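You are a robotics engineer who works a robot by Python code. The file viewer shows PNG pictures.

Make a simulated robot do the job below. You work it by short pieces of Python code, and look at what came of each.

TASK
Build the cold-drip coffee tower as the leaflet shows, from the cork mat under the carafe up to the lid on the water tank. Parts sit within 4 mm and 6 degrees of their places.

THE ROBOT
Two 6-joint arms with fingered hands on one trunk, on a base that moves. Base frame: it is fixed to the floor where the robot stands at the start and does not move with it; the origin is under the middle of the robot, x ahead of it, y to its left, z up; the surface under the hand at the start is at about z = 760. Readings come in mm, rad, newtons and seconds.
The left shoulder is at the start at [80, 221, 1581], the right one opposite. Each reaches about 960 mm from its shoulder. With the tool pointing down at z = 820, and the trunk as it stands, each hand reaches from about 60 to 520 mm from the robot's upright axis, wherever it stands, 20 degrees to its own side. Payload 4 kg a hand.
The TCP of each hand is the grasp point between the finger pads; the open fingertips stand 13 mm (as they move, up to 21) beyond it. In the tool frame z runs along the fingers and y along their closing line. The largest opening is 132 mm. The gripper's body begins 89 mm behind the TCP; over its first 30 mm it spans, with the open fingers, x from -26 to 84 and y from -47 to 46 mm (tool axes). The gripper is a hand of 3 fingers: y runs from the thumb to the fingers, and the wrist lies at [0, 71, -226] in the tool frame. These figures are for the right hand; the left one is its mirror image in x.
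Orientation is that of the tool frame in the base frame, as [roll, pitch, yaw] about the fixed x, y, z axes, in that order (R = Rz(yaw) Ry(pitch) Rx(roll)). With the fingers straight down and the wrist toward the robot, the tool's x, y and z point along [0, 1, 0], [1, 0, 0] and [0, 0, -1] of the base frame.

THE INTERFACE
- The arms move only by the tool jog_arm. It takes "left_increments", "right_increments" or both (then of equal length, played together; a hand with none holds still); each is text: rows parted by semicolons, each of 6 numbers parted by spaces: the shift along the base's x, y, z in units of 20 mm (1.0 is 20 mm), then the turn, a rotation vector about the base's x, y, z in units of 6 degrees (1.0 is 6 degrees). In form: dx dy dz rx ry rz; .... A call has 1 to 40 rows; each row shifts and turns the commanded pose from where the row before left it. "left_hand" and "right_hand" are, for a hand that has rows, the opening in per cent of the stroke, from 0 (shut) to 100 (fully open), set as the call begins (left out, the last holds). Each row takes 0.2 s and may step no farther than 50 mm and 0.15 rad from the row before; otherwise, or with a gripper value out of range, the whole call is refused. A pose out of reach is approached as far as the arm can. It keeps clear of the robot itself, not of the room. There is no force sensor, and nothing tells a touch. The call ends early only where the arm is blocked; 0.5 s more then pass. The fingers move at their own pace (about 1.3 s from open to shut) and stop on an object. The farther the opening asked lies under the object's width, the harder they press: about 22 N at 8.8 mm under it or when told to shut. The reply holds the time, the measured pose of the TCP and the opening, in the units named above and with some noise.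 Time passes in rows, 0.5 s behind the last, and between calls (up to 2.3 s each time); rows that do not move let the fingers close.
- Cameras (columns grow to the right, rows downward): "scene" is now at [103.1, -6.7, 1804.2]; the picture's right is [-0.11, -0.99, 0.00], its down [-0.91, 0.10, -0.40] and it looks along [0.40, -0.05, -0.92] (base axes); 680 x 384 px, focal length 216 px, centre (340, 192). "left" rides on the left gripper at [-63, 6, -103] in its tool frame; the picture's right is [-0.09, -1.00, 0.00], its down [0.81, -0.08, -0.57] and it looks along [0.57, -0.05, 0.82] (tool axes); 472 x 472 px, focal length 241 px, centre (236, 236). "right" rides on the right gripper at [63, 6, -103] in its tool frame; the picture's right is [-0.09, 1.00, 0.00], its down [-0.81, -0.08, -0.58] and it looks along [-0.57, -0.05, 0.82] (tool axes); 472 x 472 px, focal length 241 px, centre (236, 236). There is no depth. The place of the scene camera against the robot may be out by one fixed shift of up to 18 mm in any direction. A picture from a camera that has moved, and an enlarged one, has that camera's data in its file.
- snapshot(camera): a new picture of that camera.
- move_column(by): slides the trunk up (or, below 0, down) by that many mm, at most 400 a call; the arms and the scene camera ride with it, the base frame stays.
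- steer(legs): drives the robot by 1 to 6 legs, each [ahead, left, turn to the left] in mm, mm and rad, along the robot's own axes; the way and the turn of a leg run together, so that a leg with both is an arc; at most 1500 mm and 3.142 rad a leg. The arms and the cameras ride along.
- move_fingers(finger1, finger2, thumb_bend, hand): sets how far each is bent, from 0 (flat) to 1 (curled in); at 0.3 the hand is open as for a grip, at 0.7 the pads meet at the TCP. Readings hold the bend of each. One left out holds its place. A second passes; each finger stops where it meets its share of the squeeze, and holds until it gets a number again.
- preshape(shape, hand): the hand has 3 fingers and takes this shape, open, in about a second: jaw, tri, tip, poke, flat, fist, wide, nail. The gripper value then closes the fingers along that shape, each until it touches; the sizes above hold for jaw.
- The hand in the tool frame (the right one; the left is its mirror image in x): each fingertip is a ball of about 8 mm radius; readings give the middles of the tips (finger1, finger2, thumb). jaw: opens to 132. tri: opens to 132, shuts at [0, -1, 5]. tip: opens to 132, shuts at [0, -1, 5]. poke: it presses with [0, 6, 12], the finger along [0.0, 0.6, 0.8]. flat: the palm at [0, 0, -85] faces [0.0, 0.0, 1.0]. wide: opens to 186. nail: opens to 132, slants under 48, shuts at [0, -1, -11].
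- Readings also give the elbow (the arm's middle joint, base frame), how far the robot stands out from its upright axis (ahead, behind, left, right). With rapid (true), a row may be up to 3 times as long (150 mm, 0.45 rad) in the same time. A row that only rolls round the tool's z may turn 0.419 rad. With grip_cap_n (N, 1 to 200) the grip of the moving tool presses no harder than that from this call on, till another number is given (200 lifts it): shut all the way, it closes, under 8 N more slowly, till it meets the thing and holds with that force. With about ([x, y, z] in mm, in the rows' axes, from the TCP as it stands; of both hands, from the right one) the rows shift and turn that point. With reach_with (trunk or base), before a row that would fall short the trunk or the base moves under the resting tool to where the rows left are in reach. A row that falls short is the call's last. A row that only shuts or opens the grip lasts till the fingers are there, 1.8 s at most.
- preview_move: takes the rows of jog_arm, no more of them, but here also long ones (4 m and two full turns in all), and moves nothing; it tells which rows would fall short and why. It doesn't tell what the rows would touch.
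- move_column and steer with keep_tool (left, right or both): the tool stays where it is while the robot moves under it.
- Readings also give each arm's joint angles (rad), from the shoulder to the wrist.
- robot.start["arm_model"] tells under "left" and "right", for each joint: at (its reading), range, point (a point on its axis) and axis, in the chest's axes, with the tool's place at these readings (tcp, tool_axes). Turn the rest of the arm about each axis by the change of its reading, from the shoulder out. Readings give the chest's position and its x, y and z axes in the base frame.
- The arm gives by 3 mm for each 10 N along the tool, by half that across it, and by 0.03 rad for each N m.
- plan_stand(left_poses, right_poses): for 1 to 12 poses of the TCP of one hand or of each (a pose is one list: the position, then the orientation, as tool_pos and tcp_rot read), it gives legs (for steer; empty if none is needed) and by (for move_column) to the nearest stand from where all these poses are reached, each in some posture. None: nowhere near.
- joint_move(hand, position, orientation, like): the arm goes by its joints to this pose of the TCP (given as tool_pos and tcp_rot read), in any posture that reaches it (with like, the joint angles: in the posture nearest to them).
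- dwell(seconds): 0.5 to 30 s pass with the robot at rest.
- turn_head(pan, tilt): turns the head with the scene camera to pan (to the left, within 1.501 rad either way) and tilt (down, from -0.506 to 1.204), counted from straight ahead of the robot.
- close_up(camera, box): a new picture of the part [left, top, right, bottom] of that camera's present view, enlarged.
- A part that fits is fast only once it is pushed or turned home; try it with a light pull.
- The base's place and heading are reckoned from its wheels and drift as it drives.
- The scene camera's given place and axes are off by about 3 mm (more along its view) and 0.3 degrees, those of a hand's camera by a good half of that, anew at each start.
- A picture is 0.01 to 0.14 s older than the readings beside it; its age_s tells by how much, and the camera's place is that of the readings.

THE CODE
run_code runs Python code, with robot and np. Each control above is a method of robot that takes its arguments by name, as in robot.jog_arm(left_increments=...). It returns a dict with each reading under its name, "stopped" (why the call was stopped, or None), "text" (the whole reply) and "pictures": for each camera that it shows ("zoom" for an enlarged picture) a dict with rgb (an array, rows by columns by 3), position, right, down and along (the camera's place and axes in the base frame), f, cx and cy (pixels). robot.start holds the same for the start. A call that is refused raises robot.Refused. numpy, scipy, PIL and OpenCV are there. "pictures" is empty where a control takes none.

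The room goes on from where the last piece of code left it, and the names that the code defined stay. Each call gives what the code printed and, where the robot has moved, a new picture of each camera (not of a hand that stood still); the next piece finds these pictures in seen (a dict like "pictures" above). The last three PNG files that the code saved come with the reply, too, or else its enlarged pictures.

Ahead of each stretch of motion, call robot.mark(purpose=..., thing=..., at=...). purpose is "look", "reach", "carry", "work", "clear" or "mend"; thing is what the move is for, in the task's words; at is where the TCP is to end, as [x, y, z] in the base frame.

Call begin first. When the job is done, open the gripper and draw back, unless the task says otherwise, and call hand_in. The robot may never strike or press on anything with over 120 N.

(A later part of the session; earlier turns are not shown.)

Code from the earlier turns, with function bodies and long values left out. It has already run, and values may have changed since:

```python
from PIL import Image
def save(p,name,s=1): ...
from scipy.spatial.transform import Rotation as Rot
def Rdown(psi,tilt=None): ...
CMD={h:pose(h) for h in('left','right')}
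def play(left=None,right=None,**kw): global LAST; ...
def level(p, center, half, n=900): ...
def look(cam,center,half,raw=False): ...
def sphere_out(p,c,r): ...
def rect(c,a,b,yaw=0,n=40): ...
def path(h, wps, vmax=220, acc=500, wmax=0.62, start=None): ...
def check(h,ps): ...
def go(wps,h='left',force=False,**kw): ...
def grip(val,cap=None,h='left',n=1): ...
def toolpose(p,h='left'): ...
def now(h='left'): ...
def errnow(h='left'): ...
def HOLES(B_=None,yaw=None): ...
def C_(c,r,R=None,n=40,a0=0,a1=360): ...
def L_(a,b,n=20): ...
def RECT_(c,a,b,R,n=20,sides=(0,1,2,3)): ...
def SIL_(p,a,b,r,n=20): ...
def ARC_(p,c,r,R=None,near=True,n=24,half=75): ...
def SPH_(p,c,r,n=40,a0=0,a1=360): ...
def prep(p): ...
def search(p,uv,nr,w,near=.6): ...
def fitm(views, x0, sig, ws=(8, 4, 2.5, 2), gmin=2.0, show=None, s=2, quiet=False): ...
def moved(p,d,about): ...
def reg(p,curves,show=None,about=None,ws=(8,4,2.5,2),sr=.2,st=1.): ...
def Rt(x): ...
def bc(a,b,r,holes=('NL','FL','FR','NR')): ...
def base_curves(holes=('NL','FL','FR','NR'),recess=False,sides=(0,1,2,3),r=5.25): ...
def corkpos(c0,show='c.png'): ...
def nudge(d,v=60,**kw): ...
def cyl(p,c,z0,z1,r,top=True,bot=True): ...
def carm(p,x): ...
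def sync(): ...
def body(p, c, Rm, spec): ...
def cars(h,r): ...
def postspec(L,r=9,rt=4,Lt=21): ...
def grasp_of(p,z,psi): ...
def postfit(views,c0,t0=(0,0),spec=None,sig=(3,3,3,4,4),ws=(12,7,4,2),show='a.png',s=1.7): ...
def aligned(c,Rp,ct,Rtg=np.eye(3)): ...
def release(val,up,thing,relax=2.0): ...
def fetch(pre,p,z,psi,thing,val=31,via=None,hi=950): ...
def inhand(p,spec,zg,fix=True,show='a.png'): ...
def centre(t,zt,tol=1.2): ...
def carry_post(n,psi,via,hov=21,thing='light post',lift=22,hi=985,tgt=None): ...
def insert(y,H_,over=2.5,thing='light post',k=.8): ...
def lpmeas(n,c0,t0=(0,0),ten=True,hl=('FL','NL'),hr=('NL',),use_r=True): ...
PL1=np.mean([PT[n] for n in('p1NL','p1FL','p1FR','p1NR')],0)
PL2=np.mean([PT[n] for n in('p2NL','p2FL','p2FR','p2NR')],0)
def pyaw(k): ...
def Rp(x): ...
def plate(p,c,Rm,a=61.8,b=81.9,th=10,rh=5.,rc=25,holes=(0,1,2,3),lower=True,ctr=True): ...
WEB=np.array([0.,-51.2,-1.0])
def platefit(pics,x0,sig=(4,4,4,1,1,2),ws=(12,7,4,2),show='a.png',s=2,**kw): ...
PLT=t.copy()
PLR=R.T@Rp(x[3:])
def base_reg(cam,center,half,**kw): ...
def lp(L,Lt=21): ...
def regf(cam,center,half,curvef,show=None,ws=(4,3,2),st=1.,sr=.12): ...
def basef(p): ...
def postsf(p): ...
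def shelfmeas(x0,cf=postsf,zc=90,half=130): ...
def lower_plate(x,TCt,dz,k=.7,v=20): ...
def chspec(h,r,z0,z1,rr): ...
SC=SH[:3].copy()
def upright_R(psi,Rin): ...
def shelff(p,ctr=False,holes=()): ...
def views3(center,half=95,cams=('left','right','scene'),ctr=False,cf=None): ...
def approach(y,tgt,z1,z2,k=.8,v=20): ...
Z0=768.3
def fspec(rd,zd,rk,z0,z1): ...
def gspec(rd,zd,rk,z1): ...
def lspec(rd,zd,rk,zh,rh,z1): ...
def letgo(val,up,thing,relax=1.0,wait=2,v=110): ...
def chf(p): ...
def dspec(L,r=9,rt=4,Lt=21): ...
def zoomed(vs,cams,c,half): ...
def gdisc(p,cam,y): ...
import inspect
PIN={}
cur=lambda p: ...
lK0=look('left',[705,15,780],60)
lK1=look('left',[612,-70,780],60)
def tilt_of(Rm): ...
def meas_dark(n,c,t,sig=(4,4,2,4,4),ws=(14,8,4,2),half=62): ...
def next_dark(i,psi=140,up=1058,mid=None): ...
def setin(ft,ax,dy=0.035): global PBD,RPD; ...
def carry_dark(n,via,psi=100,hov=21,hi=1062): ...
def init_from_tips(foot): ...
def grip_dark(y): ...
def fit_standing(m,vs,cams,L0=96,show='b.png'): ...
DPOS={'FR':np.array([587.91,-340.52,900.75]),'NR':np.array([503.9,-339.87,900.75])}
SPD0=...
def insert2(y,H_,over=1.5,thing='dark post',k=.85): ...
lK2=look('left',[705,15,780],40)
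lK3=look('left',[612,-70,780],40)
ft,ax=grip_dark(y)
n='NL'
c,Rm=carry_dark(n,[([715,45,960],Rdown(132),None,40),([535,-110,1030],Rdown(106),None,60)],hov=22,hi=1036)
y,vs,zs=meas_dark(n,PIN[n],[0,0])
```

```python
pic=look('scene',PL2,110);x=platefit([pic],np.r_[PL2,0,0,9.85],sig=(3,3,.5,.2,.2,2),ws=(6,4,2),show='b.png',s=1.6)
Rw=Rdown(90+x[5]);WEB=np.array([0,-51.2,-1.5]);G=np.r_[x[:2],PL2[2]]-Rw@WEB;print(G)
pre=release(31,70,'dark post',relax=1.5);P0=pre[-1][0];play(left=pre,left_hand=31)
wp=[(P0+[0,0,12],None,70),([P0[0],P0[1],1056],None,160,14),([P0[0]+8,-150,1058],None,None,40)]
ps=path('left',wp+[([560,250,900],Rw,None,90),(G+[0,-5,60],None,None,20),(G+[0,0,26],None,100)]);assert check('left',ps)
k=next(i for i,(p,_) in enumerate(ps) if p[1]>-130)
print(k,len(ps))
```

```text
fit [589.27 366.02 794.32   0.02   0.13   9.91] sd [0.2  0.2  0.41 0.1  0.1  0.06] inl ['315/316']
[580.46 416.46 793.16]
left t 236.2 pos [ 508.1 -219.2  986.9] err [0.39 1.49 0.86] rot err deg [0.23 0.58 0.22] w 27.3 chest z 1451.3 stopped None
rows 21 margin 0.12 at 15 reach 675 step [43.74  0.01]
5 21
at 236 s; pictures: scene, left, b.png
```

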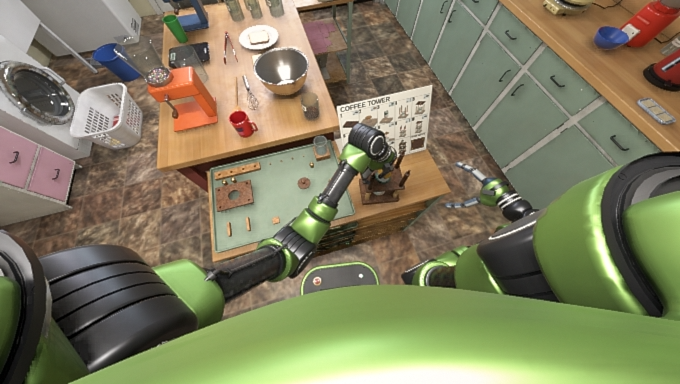

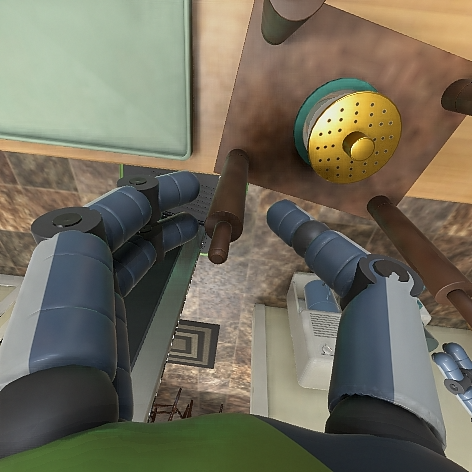

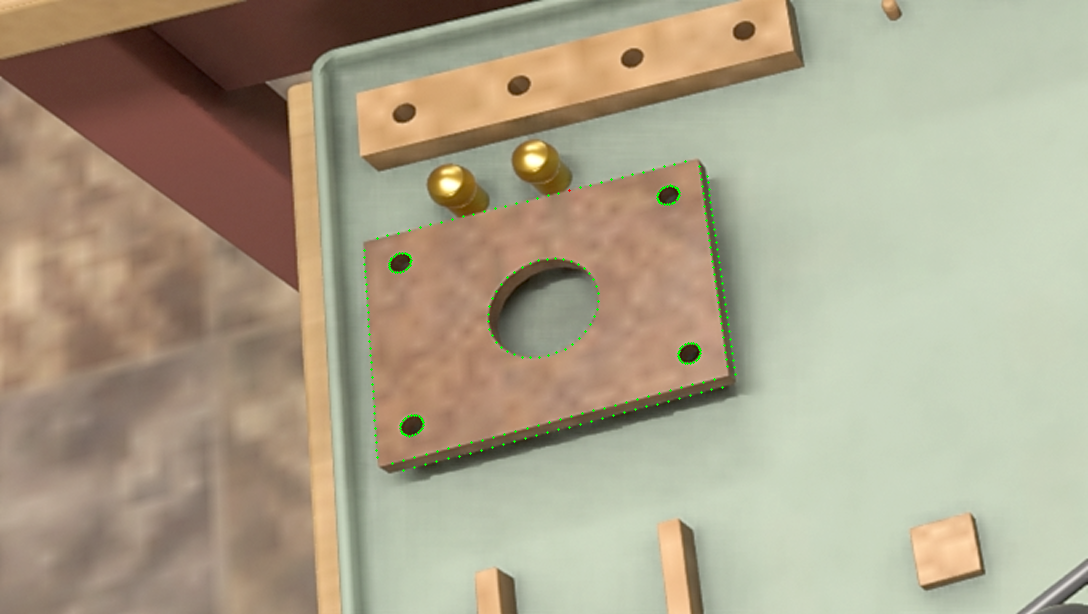

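```python
ps=path('left',wp+[([590,220,890],Rw,None,90),(G+[0,-8,55],None,None,20),(G+[0,0,26],None,100)]);assert check('left',ps)
robot.mark(purpose='reach',thing='top plate',at=G.tolist())
r=play(left=ps,left_hand=53);P,R=errnow()
pic=look('left',PL2+[0,10,0],100)
x=platefit([pic],x,sig=(3,3,3,.3,.3,2),ws=(10,6,4,2),show='a.png',s=2);print('plate in tool',R.T@(x[:3]-P),np.degrees(Rot.from_matrix(R.T@Rp(x[3:])).as_rotvec()),r['left_fingertips'])
vs=[None]+views3(SC+[0,0,20],110,('right','scene'),cf=chf)
xx=fit_standing('NL',vs,['right','scene'],L0=97.6)
```

```text
rows 21 margin 0.17 at 17 reach 675 step [43.47  0.01]
left t 241.0 pos [579.2 415.6 819.8] err [-1.26 -0.86  0.64] rot err deg [0.04 0.3  0.09] w 70.3 chest z 1452.5 stopped None
now [580.02 414.04 819.97] err [-0.44 -2.42  0.8 ] rot [0.   0.16 0.1 ]
  fit [589.98 365.38 793.88  -0.11   0.09   9.87] sd [0.05 0.06 0.1  0.1  0.12 0.05] inl ['201/256']
plate in tool [ -1.42 -49.67  26.06] [ -0.21 179.96   0.18] [[-11.8, 43.4, 4.1], [12.0, 42.6, 4.7], [0.0, -43.9, 3.9]]
  fit [-0.61 -0.97  0.51 -0.14  0.02 -0.12] sd [0.44 0.46 0.47 0.05 0.06 0.07] inl ['178/228']
   right shift at target [ 0.05 -1.52 -0.32]
  fit [-1.63  0.5   1.57 -0.05  0.02  0.06] sd [0.78 0.84 0.71 0.06 0.06 0.06] inl ['209/228']
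   scene shift at target [-1.61  0.27  1.65]
  fit [ 505.87 -215.86  900.76   -0.07    0.05   97.63    8.77    3.89   21.37] sd [0.06 0.1  0.05 0.06 0.04 0.07 0.03 0.03 0.07] inl ['139/168', '162/168']
at 241 s; pictures: scene, left, a.png, b.png
```

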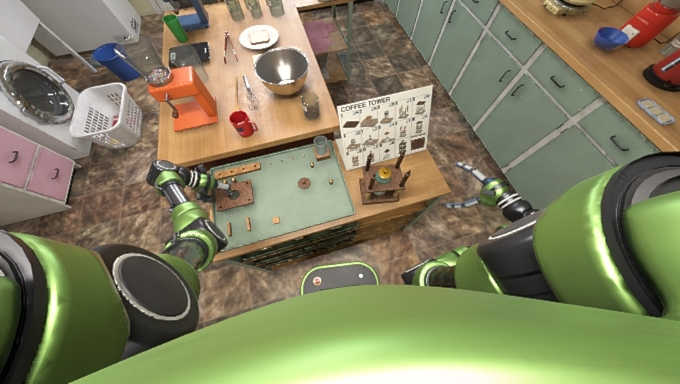

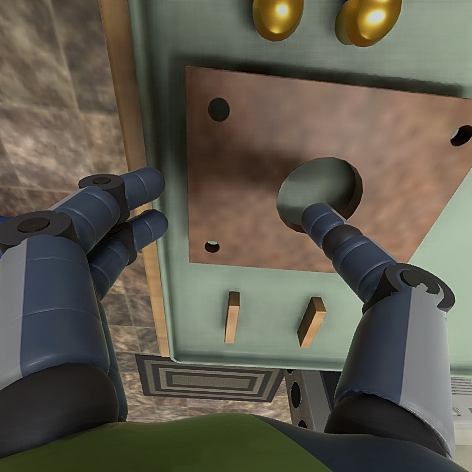

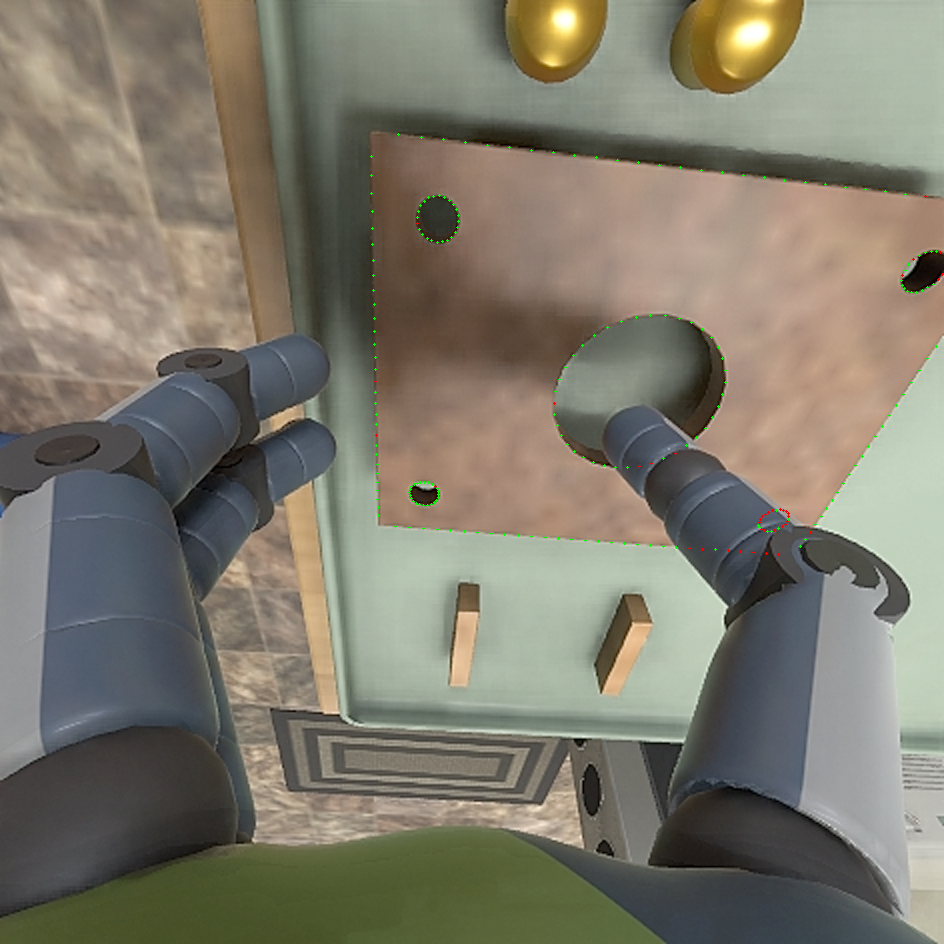

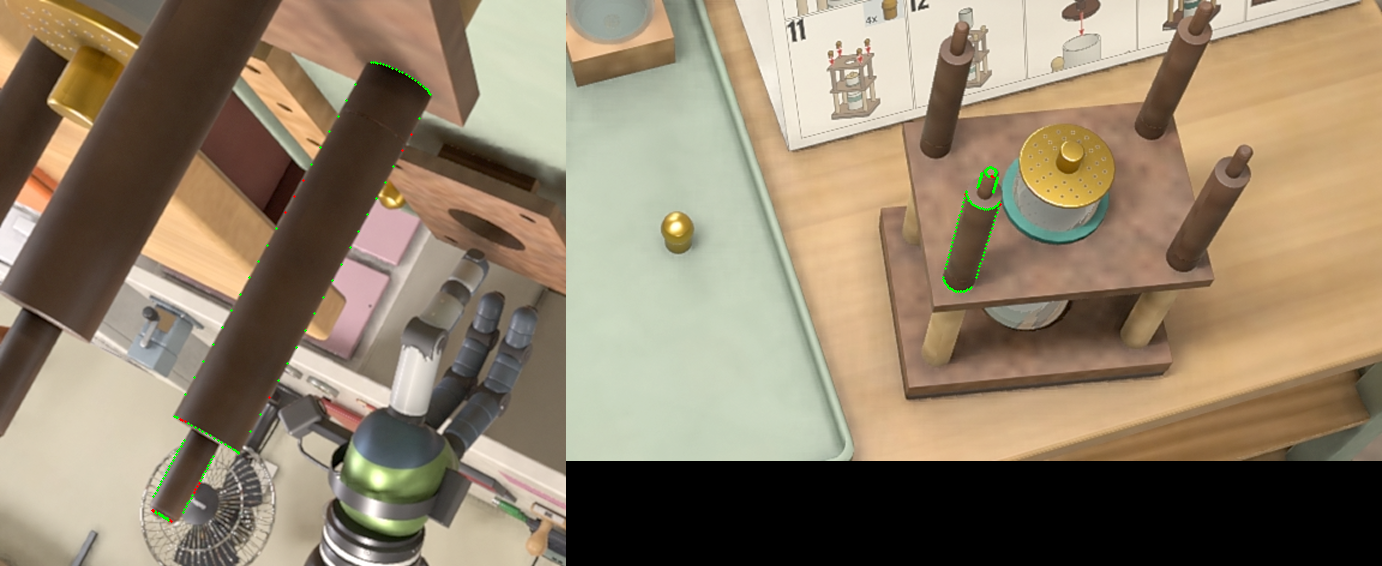

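```python
DPOS['NL']=np.array([505.87,-215.86,900.75]);lK4=look('left',[665,390,785],45)
t=R.T@(x[:3]-P);d=R@(t-WEB);P0=CMD['left'][0]
r=go([(P0+[d[0]*.8,d[1]*.8,-10],None,60),(P0+[d[0]*.8,d[1]*.8,d[2]],None,45)]);P,R=errnow()
pic=look('left',PL2+[0,10,0],100)
x=platefit([pic],x,sig=(3,3,3,.3,.3,2),ws=(10,6,4,2),show='a.png',s=2);print('plate in tool',R.T@(x[:3]-P),np.degrees(Rot.from_matrix(R.T@Rp(x[3:])).as_rotvec()),r['left_fingertips'])
```

```text
rows 4 margin 0.29 at 0 reach 693 step [8.25 0.  ]
left t 242.1 pos [579.3 419.1 793.3] err [-2.    1.24  1.7 ] rot err deg [0.15 0.32 0.09] w 70.2 chest z 1452.5 stopped None
now [579.7  418.31 793.29] err [-1.6   0.44  1.7 ] rot [0.24 0.25 0.26]
  fit [589.44 366.65 795.42   0.18   0.08   9.97] sd [0.06 0.05 0.12 0.09 0.14 0.06] inl ['164/256']
plate in tool [ -0.46 -52.56  -2.38] [ -0.32 179.85   0.15] [[-11.8, 43.4, 4.1], [12.0, 42.6, 4.7], [0.0, -43.9, 3.9]]
at 242 s; pictures: scene, left, a.png
```

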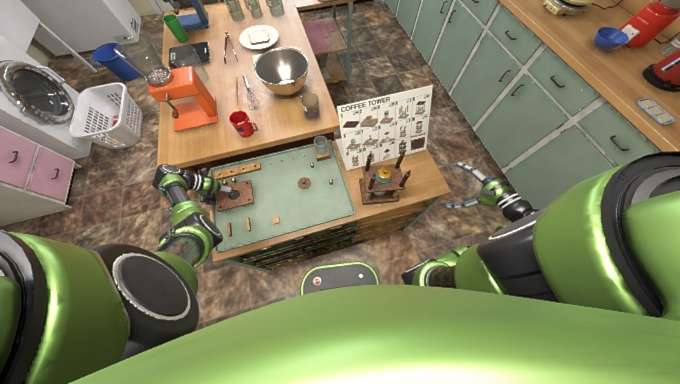

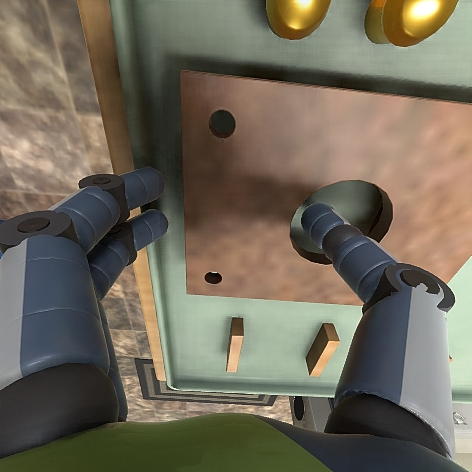

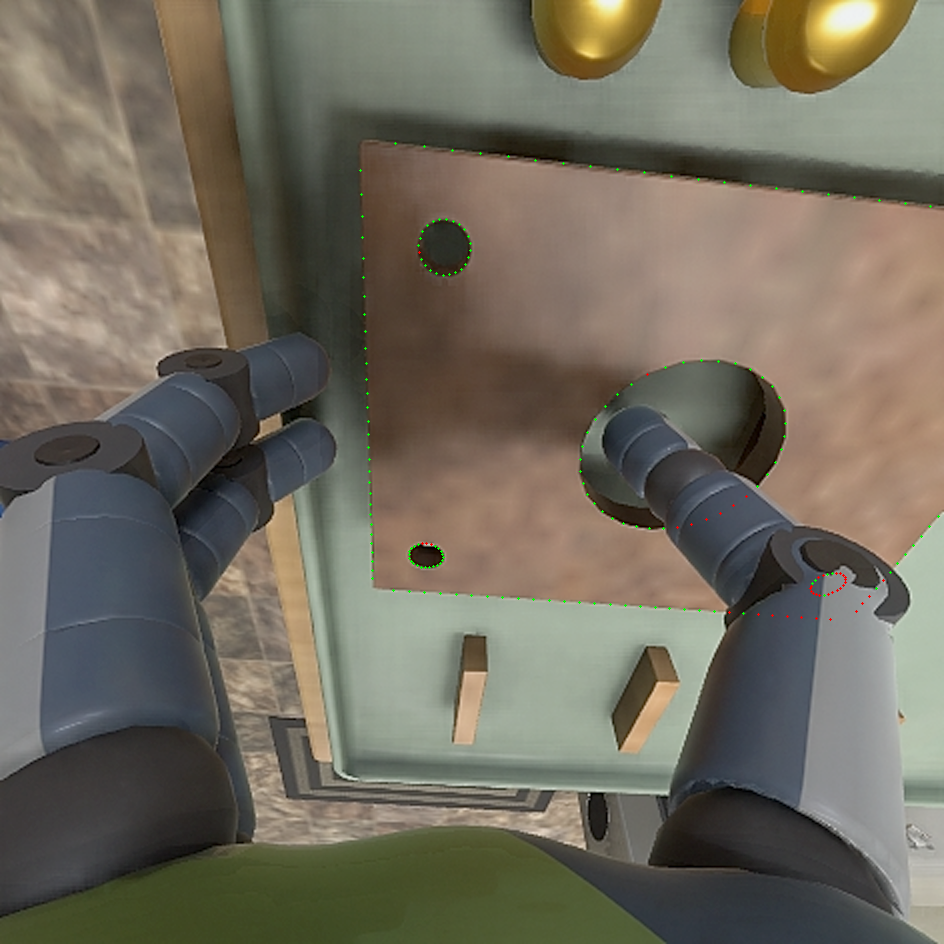

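```python
r=grip(20,cap=22)
TP=np.mean([DPOS[k] for k in DPOS],0)+[0,0,97.65+9.6]
robot.mark(purpose='carry',thing='top plate',at=(TP+[0,51,-2]).tolist())
r=nudge([0,0,22],35);print(r['left_fingertips']);P,R=errnow()
pic=look('left',x[:3]+[0,10,22],100)
x=platefit([pic],x+[0,0,22,0,0,0],sig=(3,3,3,3,3,2),ws=(14,10,6,4,2),show='a.png',s=2);PLT=R.T@(x[:3]-P);PLR=R.T@Rp(x[3:]);print('plate in tool',PLT,np.degrees(Rot.from_matrix(PLR).as_rotvec()))
```

```text
left t 243.2 pos [578.1 418.6 791. ] err [-3.2   0.74 -0.6 ] rot err deg [0.15 0.32 0.09] w 47.3 chest z 1452.5 stopped None
tips [[-11.7, 32.5, 4.3], [11.6, 31.8, 5.5], [0.2, -32.9, 4.6]] [0.55, 0.55, 0.55]
rows 4 margin 0.29 at 3 reach 689 step [6.11 0.  ]
left t 244.5 pos [580.  420.6 814. ] err [-1.3   2.74  0.4 ] rot err deg [0.29 0.22 0.09] w 47.3 chest z 1452.5 stopped None
[[-11.7, 32.5, 4.3], [11.6, 31.8, 5.5], [0.2, -32.9, 4.6]]
now [582.48 419.73 813.26] err [ 1.18  1.87 -0.34] rot [0.39 0.07 0.1 ]
  fit [591.57 370.17 816.97  -0.51  -0.24   9.79] sd [0.06 0.06 0.13 0.1  0.16 0.07] inl ['157/256']
plate in tool [ -0.33 -50.36  -4.05] [ -0.35 179.85   1.47]
at 245 s; pictures: scene, left, a.png
```

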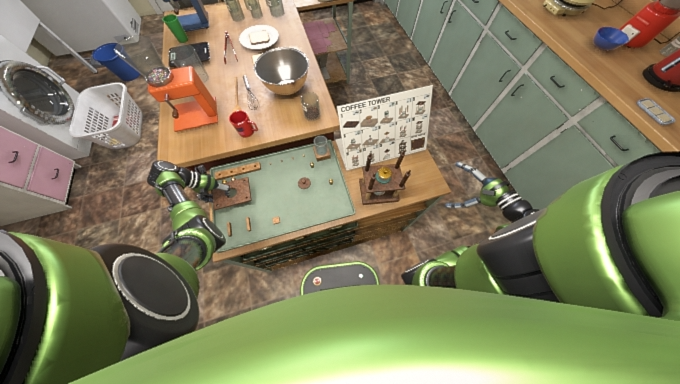

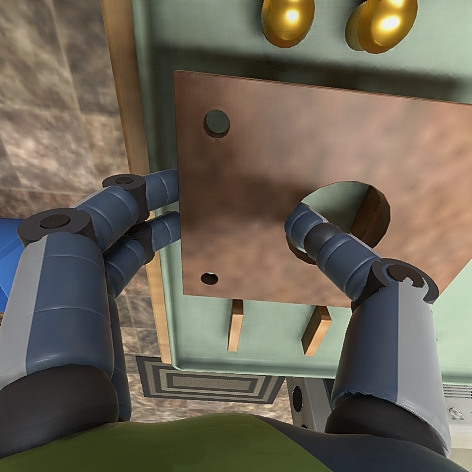

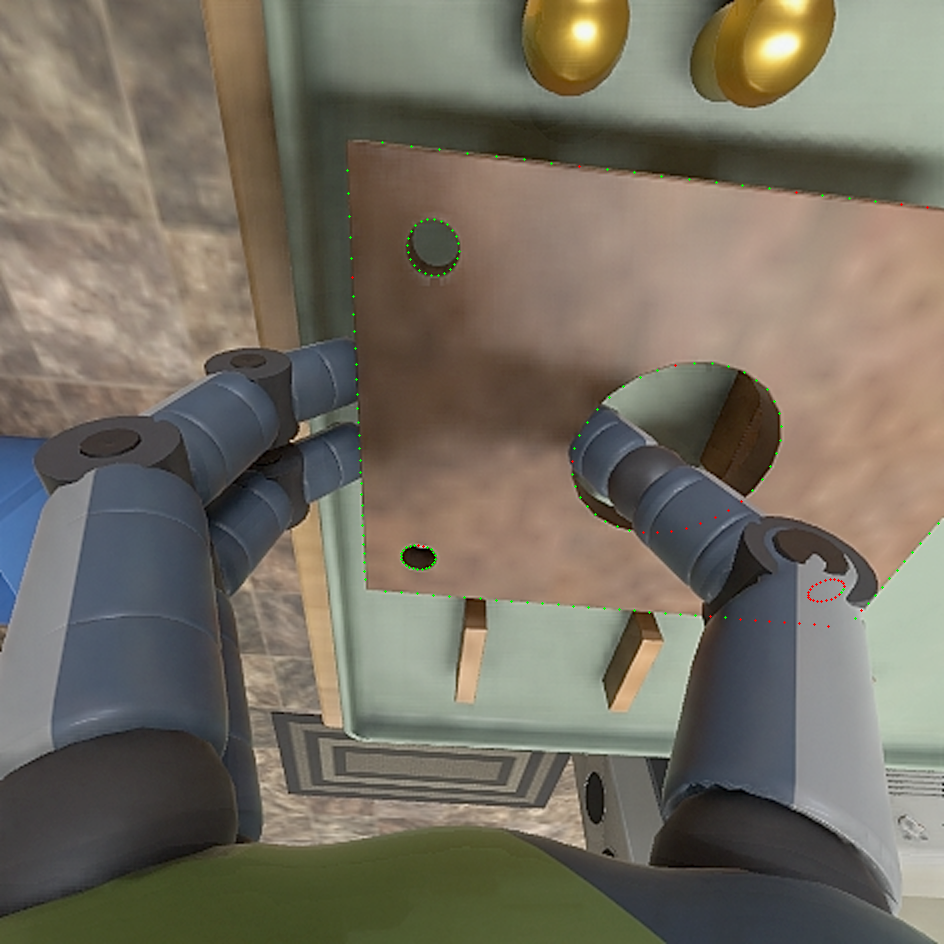

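```python
RT=Rp([0,0,-0.74]);Rg=RT@PLR.T;Tg=TP+[0,0,37]-Rg@PLT;print(Tg)
P0=CMD['left'][0]
r=go([(P0+[6,-8,30],None,120,15),([595,220,935],None,None,80),([560,0,1060],Rg,None,70),(Tg+[0,25,14],None,None,16),(Tg,None,70)],vmax=190)
P,R=errnow()
def dposts(p,names=('FR','NR','FL','NL'),z0=6,z1=80): return [c for m in names for c in SIL_(p,DPOS[m]+[0,0,z0],DPOS[m]+[0,0,z1],8.85,14)]
def topf(p): return shelff(p)+dposts(p)
def topmeas(x0,sig=(4,4,4,3,3,2),ws=(8,5,3,2)):
    qr=regf('right',SC+[0,0,60],115,topf);qs=regf('scene',SC+[0,0,70],120,topf)
    x=platefit([qr,qs],x0,sig=sig,ws=ws,s=1.7);print('plate - target',x[:3]-TP,x[3:]-[0,0,-.74]);return x,qr,qs
x0=np.r_[P+R@PLT,0,0,-0.74];x,qr,qs=topmeas(x0)
```

```text
[ 547.   -227.73 1041.76]
rows 23 margin 0.06 at 13 reach 674 step [36.75  0.03]
left t 250.0 pos [ 546.6 -226.8 1042.1] err [-0.4   0.93  0.34] rot err deg [0.01 0.31 0.08] w 47.6 chest z 1451.5 stopped None
now [ 546.49 -226.37 1040.71] err [-0.51  1.35 -1.05] rot [ 0.13  0.4  -0.04]
  fit [-2.75  0.3   1.22 -0.06 -0.02 -0.15] sd [0.28 0.25 0.33 0.05 0.05 0.04] inl ['223/292']
   right shift at target [-1.89 -0.14  0.96]
  fit [-1.13  0.69  1.63 -0.03  0.03 -0.01] sd [0.78 0.81 0.73 0.06 0.06 0.06] inl ['172/292']
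   scene shift at target [-1.57  0.26  1.52]
  fit [ 546.14 -277.18 1044.6     0.28    0.74   -0.54] sd [0.06 0.06 0.06 0.04 0.07 0.05] inl ['97/316', '232/316']
plate - target [-0.74  0.97 36.62] [0.28 0.74 0.2 ]
at 250 s; pictures: scene, left, a.png
```

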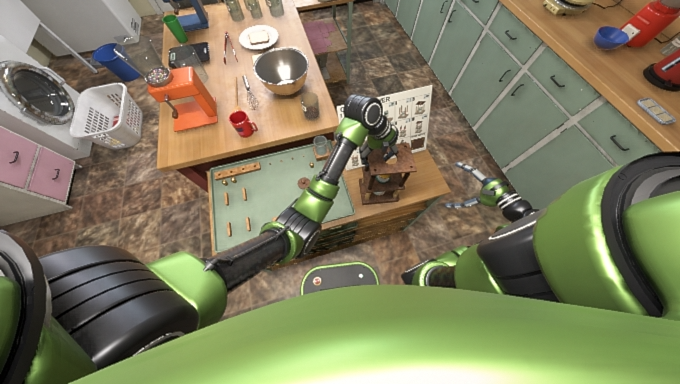

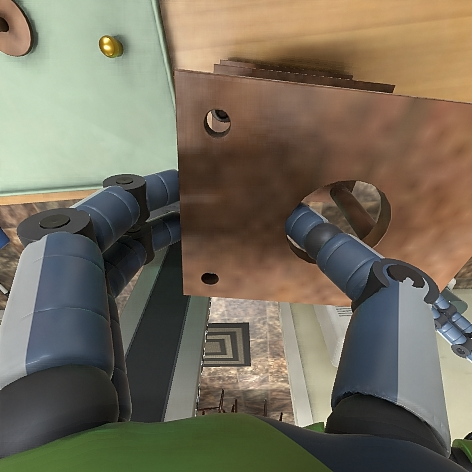

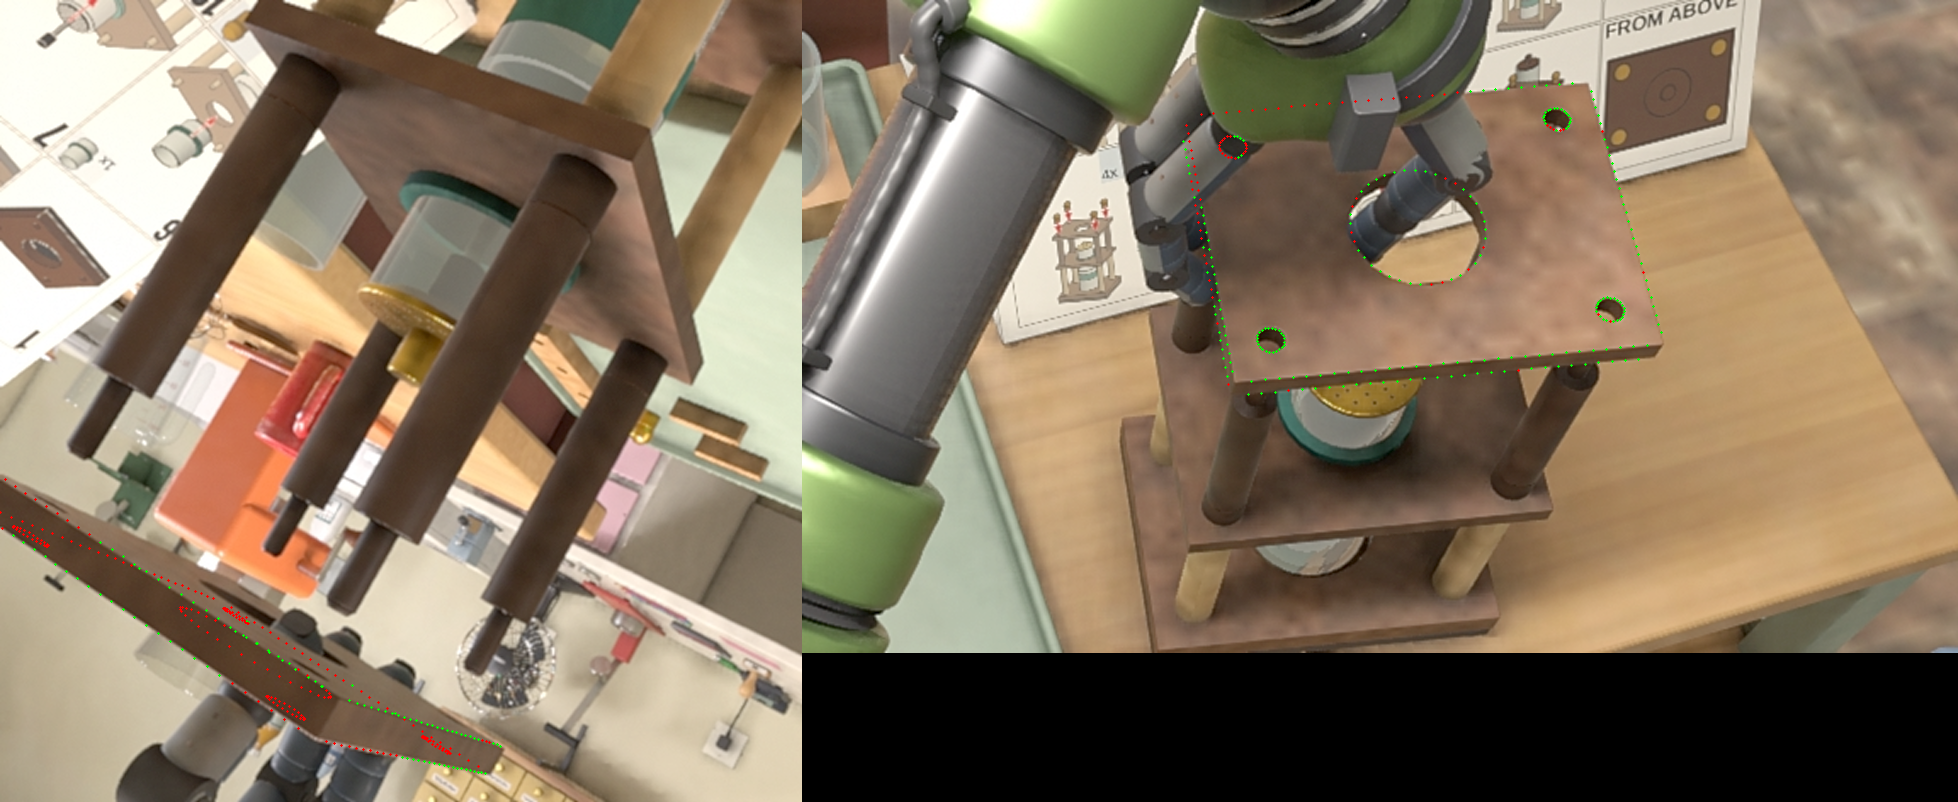

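```python
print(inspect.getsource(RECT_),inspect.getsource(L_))
def plate_side(p,c,Rm,a=57.9,b=77.8,th=9.6):
    c=np.array(c);v=Rm.T@(p['position']-c);lo=c-Rm@[0,0,th]
    cs=[]
    near=[1,2]
    if v[2]<-th-3: cs+=RECT_(lo,a,b,Rm,30)+RECT_(c,a,b,Rm,30,near)
    elif v[2]>3: cs+=RECT_(c,a,b,Rm,30)+RECT_(lo,a,b,Rm,30,near)
    else: cs+=RECT_(c,a,b,Rm,30,near)+RECT_(lo,a,b,Rm,30,near)
    for i,j in((1,-1),(-1,-1),(-1,1)): cs.append(L_(c+Rm@[i*a,j*b,-1],c+Rm@[i*a,j*b,-th+1],14))
    return cs
def topmeas(x0,sig=(4,4,4,3,3,2),ws=(8,5,3,2)):
    qr=regf('right',SC+[0,0,40],115,topf);qs=regf('scene',SC+[0,0,70],120,topf)
    zr,=zoomed([qr],['right'],x0[:3]+[0,-10,-15],105)
    plate.lock={};x0=np.array(x0)
    x=fitm(lambda x:[(zr,plate_side(zr,x[:3],Rp(x[3:])) ),(qs,plate(qs,x[:3],Rp(x[3:]),57.9,77.8,9.6,5.0,24.9,holes=(0,2,3)))],x0,sig,ws=ws,show='a.png',s=1.7)
    print('plate - target',x[:3]-TP,x[3:]-[0,0,-.74]);return x,zr,qs
x,qr,qs=topmeas(x)
```

```text
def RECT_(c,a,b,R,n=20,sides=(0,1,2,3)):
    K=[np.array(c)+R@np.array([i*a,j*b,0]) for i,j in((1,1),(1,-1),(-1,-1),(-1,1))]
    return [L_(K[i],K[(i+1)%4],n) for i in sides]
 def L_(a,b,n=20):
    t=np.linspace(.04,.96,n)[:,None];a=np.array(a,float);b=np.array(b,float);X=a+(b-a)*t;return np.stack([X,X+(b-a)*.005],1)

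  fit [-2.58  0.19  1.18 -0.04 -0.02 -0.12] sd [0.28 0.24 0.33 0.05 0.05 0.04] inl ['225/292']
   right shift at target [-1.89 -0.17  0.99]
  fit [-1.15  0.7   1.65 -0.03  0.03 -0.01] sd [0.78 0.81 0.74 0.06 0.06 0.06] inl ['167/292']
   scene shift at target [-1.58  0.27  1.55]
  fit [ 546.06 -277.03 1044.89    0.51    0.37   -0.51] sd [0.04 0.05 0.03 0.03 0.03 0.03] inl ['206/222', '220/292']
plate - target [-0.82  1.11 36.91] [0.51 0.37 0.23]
at 250 s; pictures: a.png
```

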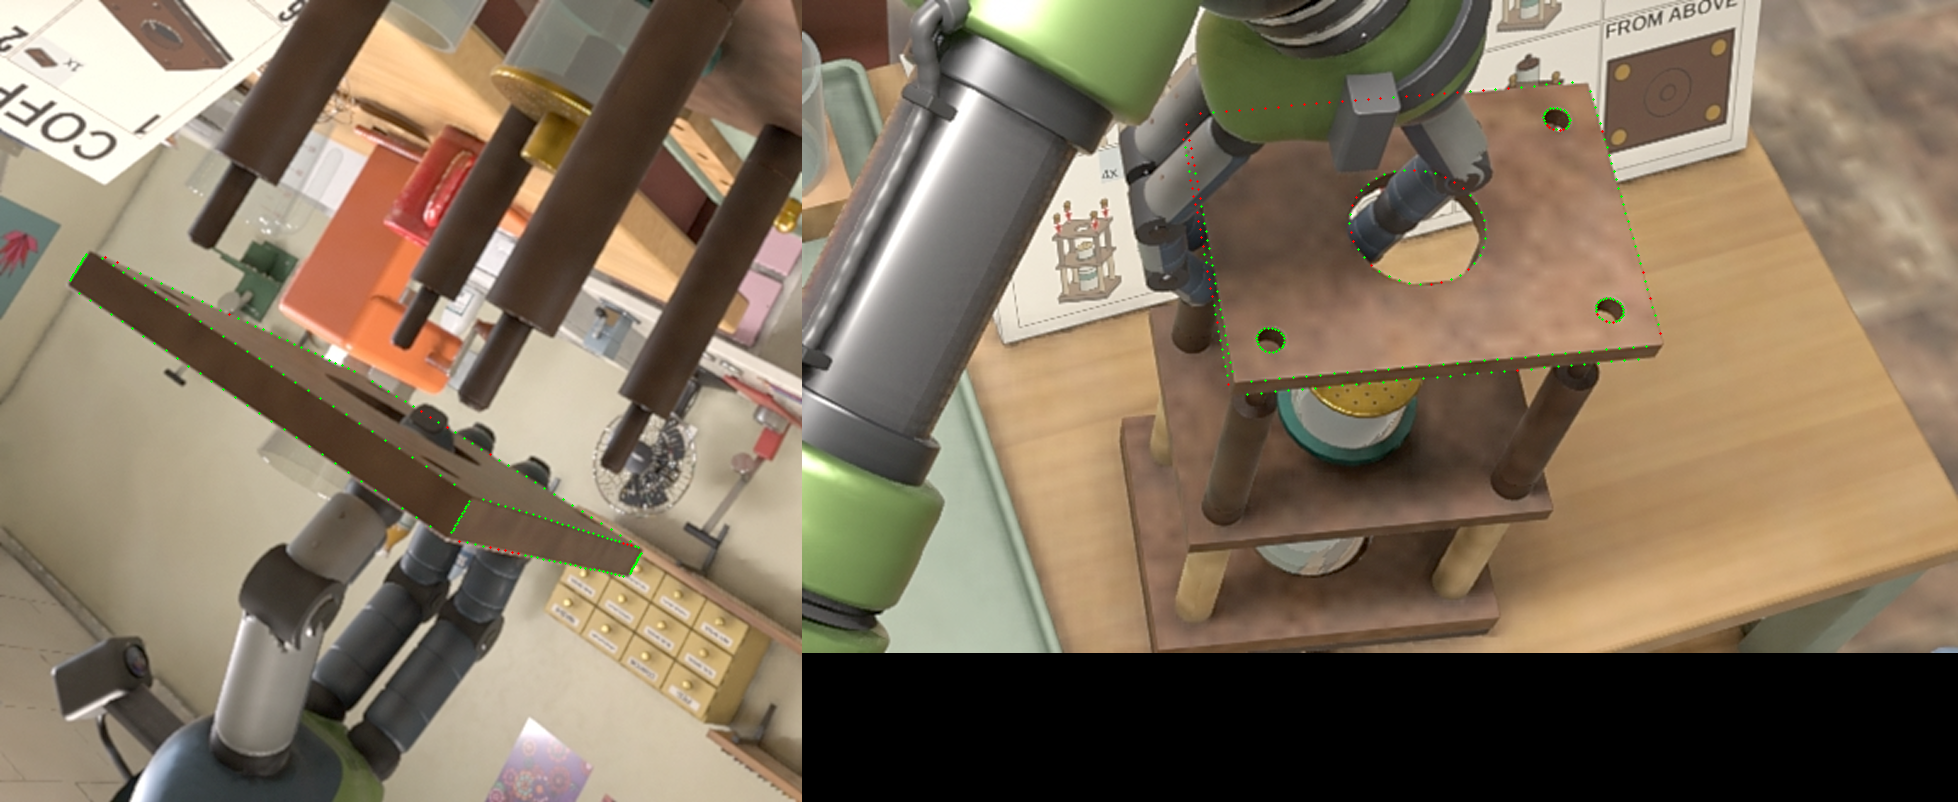

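```python
lower_plate(x,TP,11.3,k=.7)
x,qr,qs=topmeas(np.r_[TP+[0,0,25.5],0,0,-.74])
```

```text
rows 4 margin 0.4 at 0 reach 552 step [3.17 0.01]
left t 251.4 pos [ 547.  -226.6 1031.2] err [-0.74  1.94  1.19] rot err deg [0.12 0.34 0.29] w 47.6 chest z 1451.5 stopped None
[[-11.7, 32.5, 4.3], [11.6, 31.8, 5.5], [0.2, -32.9, 4.6]]
now [ 547.33 -227.53 1030.62] err [-0.42  1.01  0.6 ] rot [0.28 0.3  0.23]
  fit [-2.55  0.22  1.13 -0.04 -0.01 -0.12] sd [0.28 0.25 0.33 0.05 0.05 0.04] inl ['231/292']
   right shift at target [-1.85 -0.17  0.9 ]
  fit [-1.49  0.9   1.97 -0.04  0.02  0.01] sd [0.78 0.8  0.74 0.06 0.06 0.06] inl ['184/292']
   scene shift at target [-1.74  0.46  1.97]
  fit [ 546.05 -277.59 1035.04    0.1    -0.02   -0.48] sd [0.04 0.05 0.03 0.03 0.03 0.03] inl ['206/222', '227/292']
plate - target [-0.83  0.55 27.05] [ 0.1  -0.02  0.26]
at 251 s; pictures: scene, left, a.png
```

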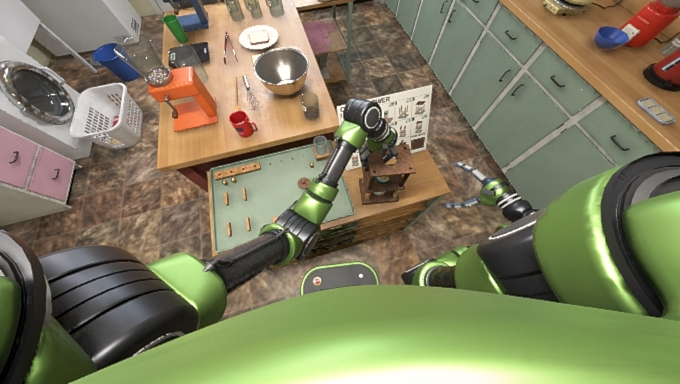

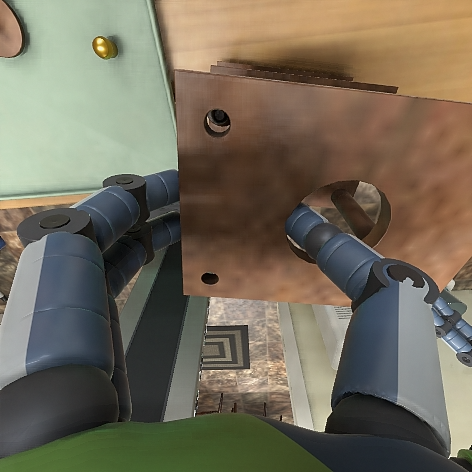

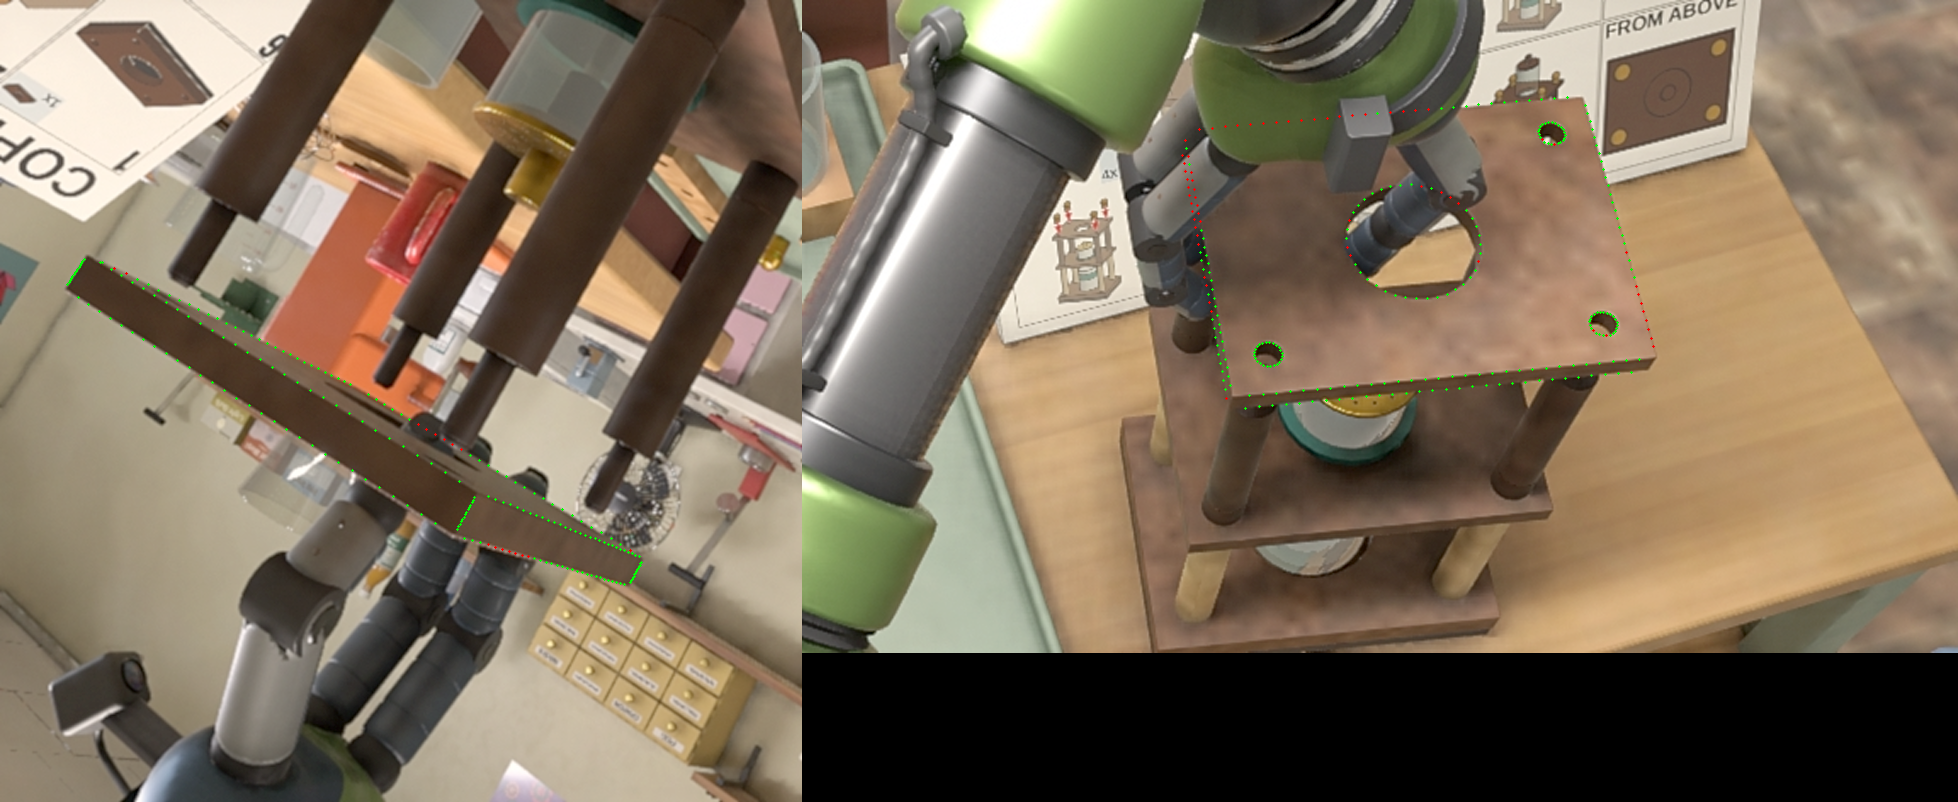

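```python
robot.mark(purpose='work',thing='top plate',at=(CMD['left'][0]+TP-x[:3]).tolist())
lower_plate(x,TP,13,k=.75,v=18)
x,qr,qs=topmeas(np.r_[TP+[0,0,14],0,0,-.74])
if abs(x[2]-TP[2]-14)<2.5 and np.abs(x[3:5]).max()<1.2:
    d=TP-x[:3];r=nudge([d[0]*.5,d[1]*.5,d[2]-1.0],22);errnow()
    x,qr,qs=topmeas(np.r_[TP,0,0,-.74])
```

```text
rows 4 margin 0.43 at 0 reach 558 step [3.43 0.  ]
left t 252.6 pos [ 549.  -225.7 1017.9] err [0.47 3.27 0.97] rot err deg [ 0.45  0.37 -0.09] w 47.6 chest z 1451.5 stopped None
[[-11.7, 32.5, 4.3], [11.6, 31.8, 5.5], [0.2, -32.9, 4.6]]
now [ 548.84 -226.47 1017.57] err [0.32 2.5  0.64] rot [ 0.41  0.42 -0.13]
  fit [-2.46  0.2   1.1  -0.04 -0.   -0.11] sd [0.29 0.25 0.33 0.05 0.05 0.04] inl ['228/292']
   right shift at target [-1.82 -0.15  0.89]
  fit [-1.57  0.86  1.97 -0.03  0.01 -0.  ] sd [0.8  0.81 0.76 0.06 0.06 0.06] inl ['162/292']
   scene shift at target [-1.75  0.46  2.  ]
  fit [ 546.63 -277.47 1021.36    0.21    0.07   -0.99] sd [0.05 0.05 0.07 0.05 0.06 0.04] inl ['146/162', '227/292']
plate - target [-0.26  0.67 13.37] [ 0.21  0.07 -0.25]
rows 4 margin 0.46 at 0 reach 564 step [3.84 0.  ]
left t 253.7 pos [ 547.7 -226.8 1004.4] err [-0.96  2.5   1.84] rot err deg [-0.13  0.21 -0.04] w 47.6 chest z 1451.6 stopped None
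now [ 549.04 -227.24 1003.47] err [0.39 2.06 0.91] rot [ 0.01  0.03 -0.09]
  fit [-2.06  0.68  0.52  0.   -0.05 -0.05] sd [0.28 0.28 0.34 0.05 0.05 0.04] inl ['214/292']
   right shift at target [-1.7   0.54  0.66]
  fit [-1.21  0.58  1.37 -0.03  0.03  0.02] sd [0.81 0.82 0.79 0.06 0.06 0.06] inl ['161/292']
   scene shift at target [-1.49  0.39  1.28]
  fit [ 546.64 -278.26 1008.34    0.02   -0.07   -0.94] sd [0.05 0.06 0.08 0.05 0.06 0.04] inl ['137/162', '234/292']
plate - target [-0.25 -0.11  0.35] [ 0.02 -0.07 -0.2 ]
at 254 s; pictures: scene, left, a.png
```

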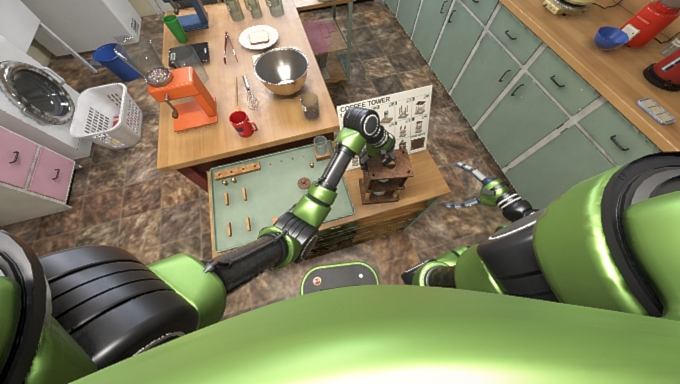

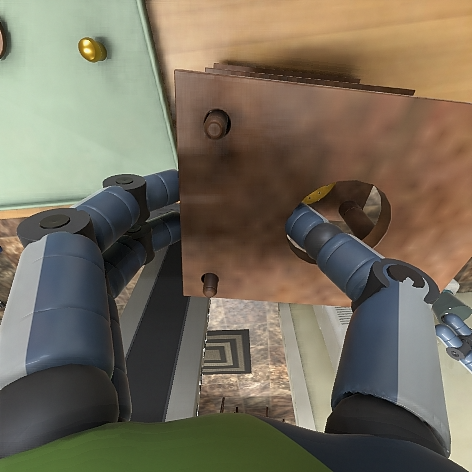

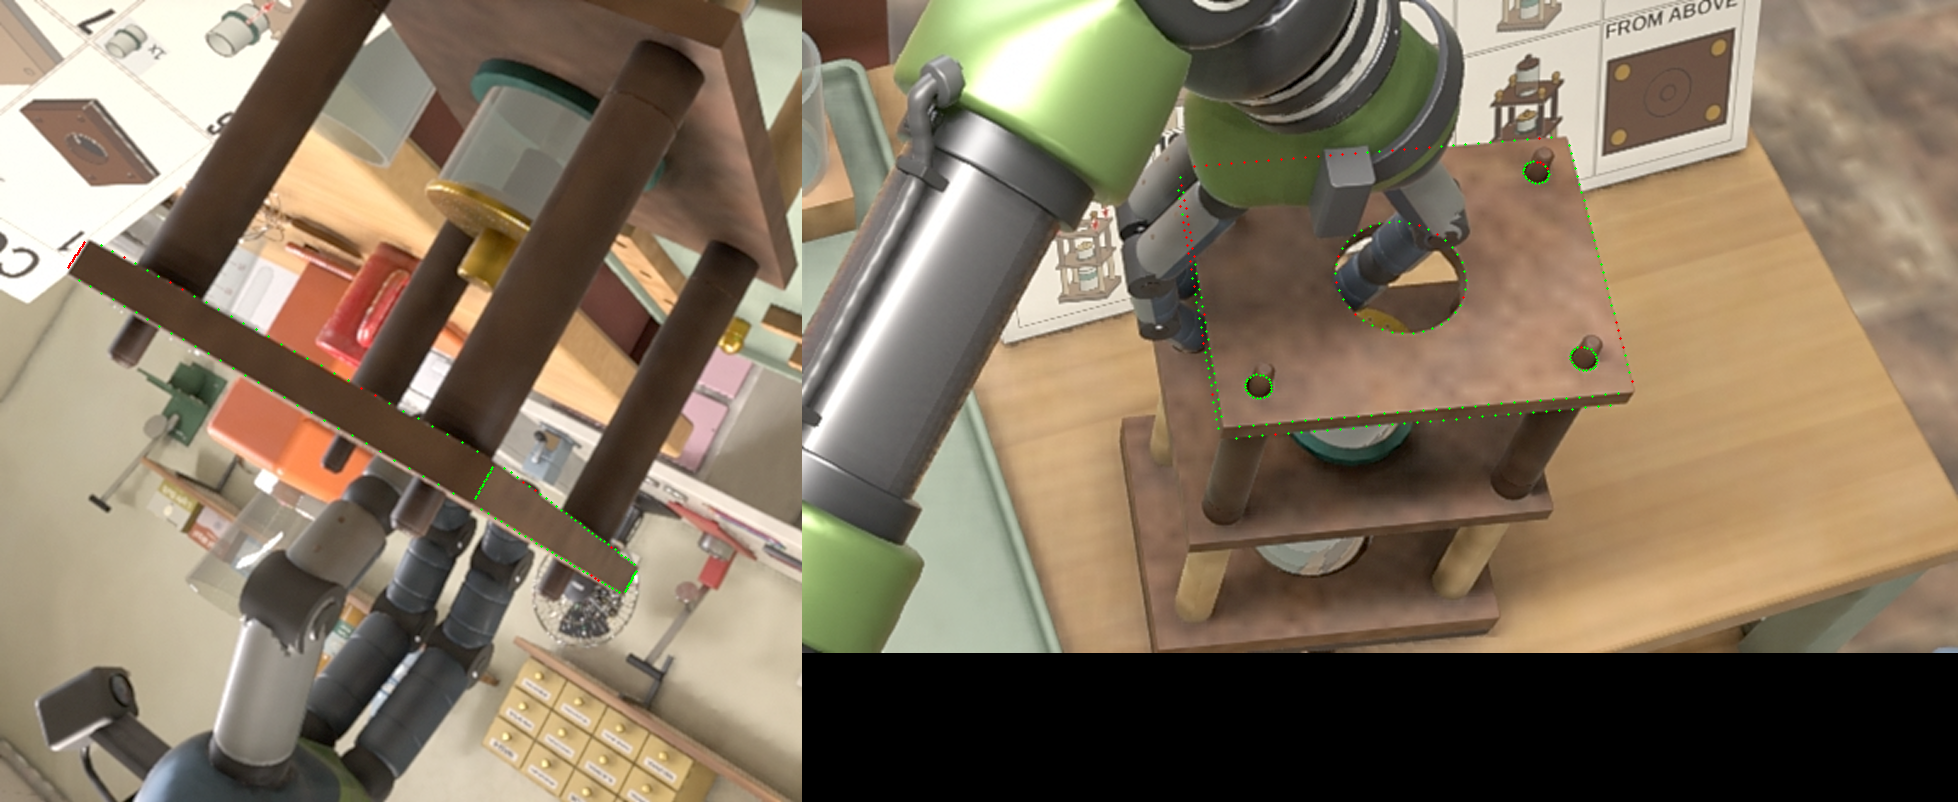

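```python
K0=[np.array([612,-70,Z0]),np.array([705,15,Z0]),np.array([665,375,Z0]),np.array([660,405,Z0])]
lK5=look('left',K0[0]+[0,0,15],30);sK=[look('scene',k+[0,0,15],30) for k in K0];rK=look('right',K0[2]+[0,15,15],40)
ims=[level(p,c+[0,0,15],30,480)['rgb'] for p,c in((lK1,K0[0]),(lK3,K0[0]),(lK5,K0[0]),(sK[0],K0[0]),(lK0,K0[1]),(lK2,K0[1]),(sK[1],K0[1]),(sK[2],K0[2]+[0,15,0]))]
Image.fromarray(np.concatenate([np.concatenate(ims[:4],1),np.concatenate(ims[4:],1)],0)).save('a.png')
save(lK4,'b.png',1.5)
lf=look('scene',[715,-330,900],150);save(lf,'c.png',2)
```

```text
at 254 s; pictures: a.png, b.png, c.png
```

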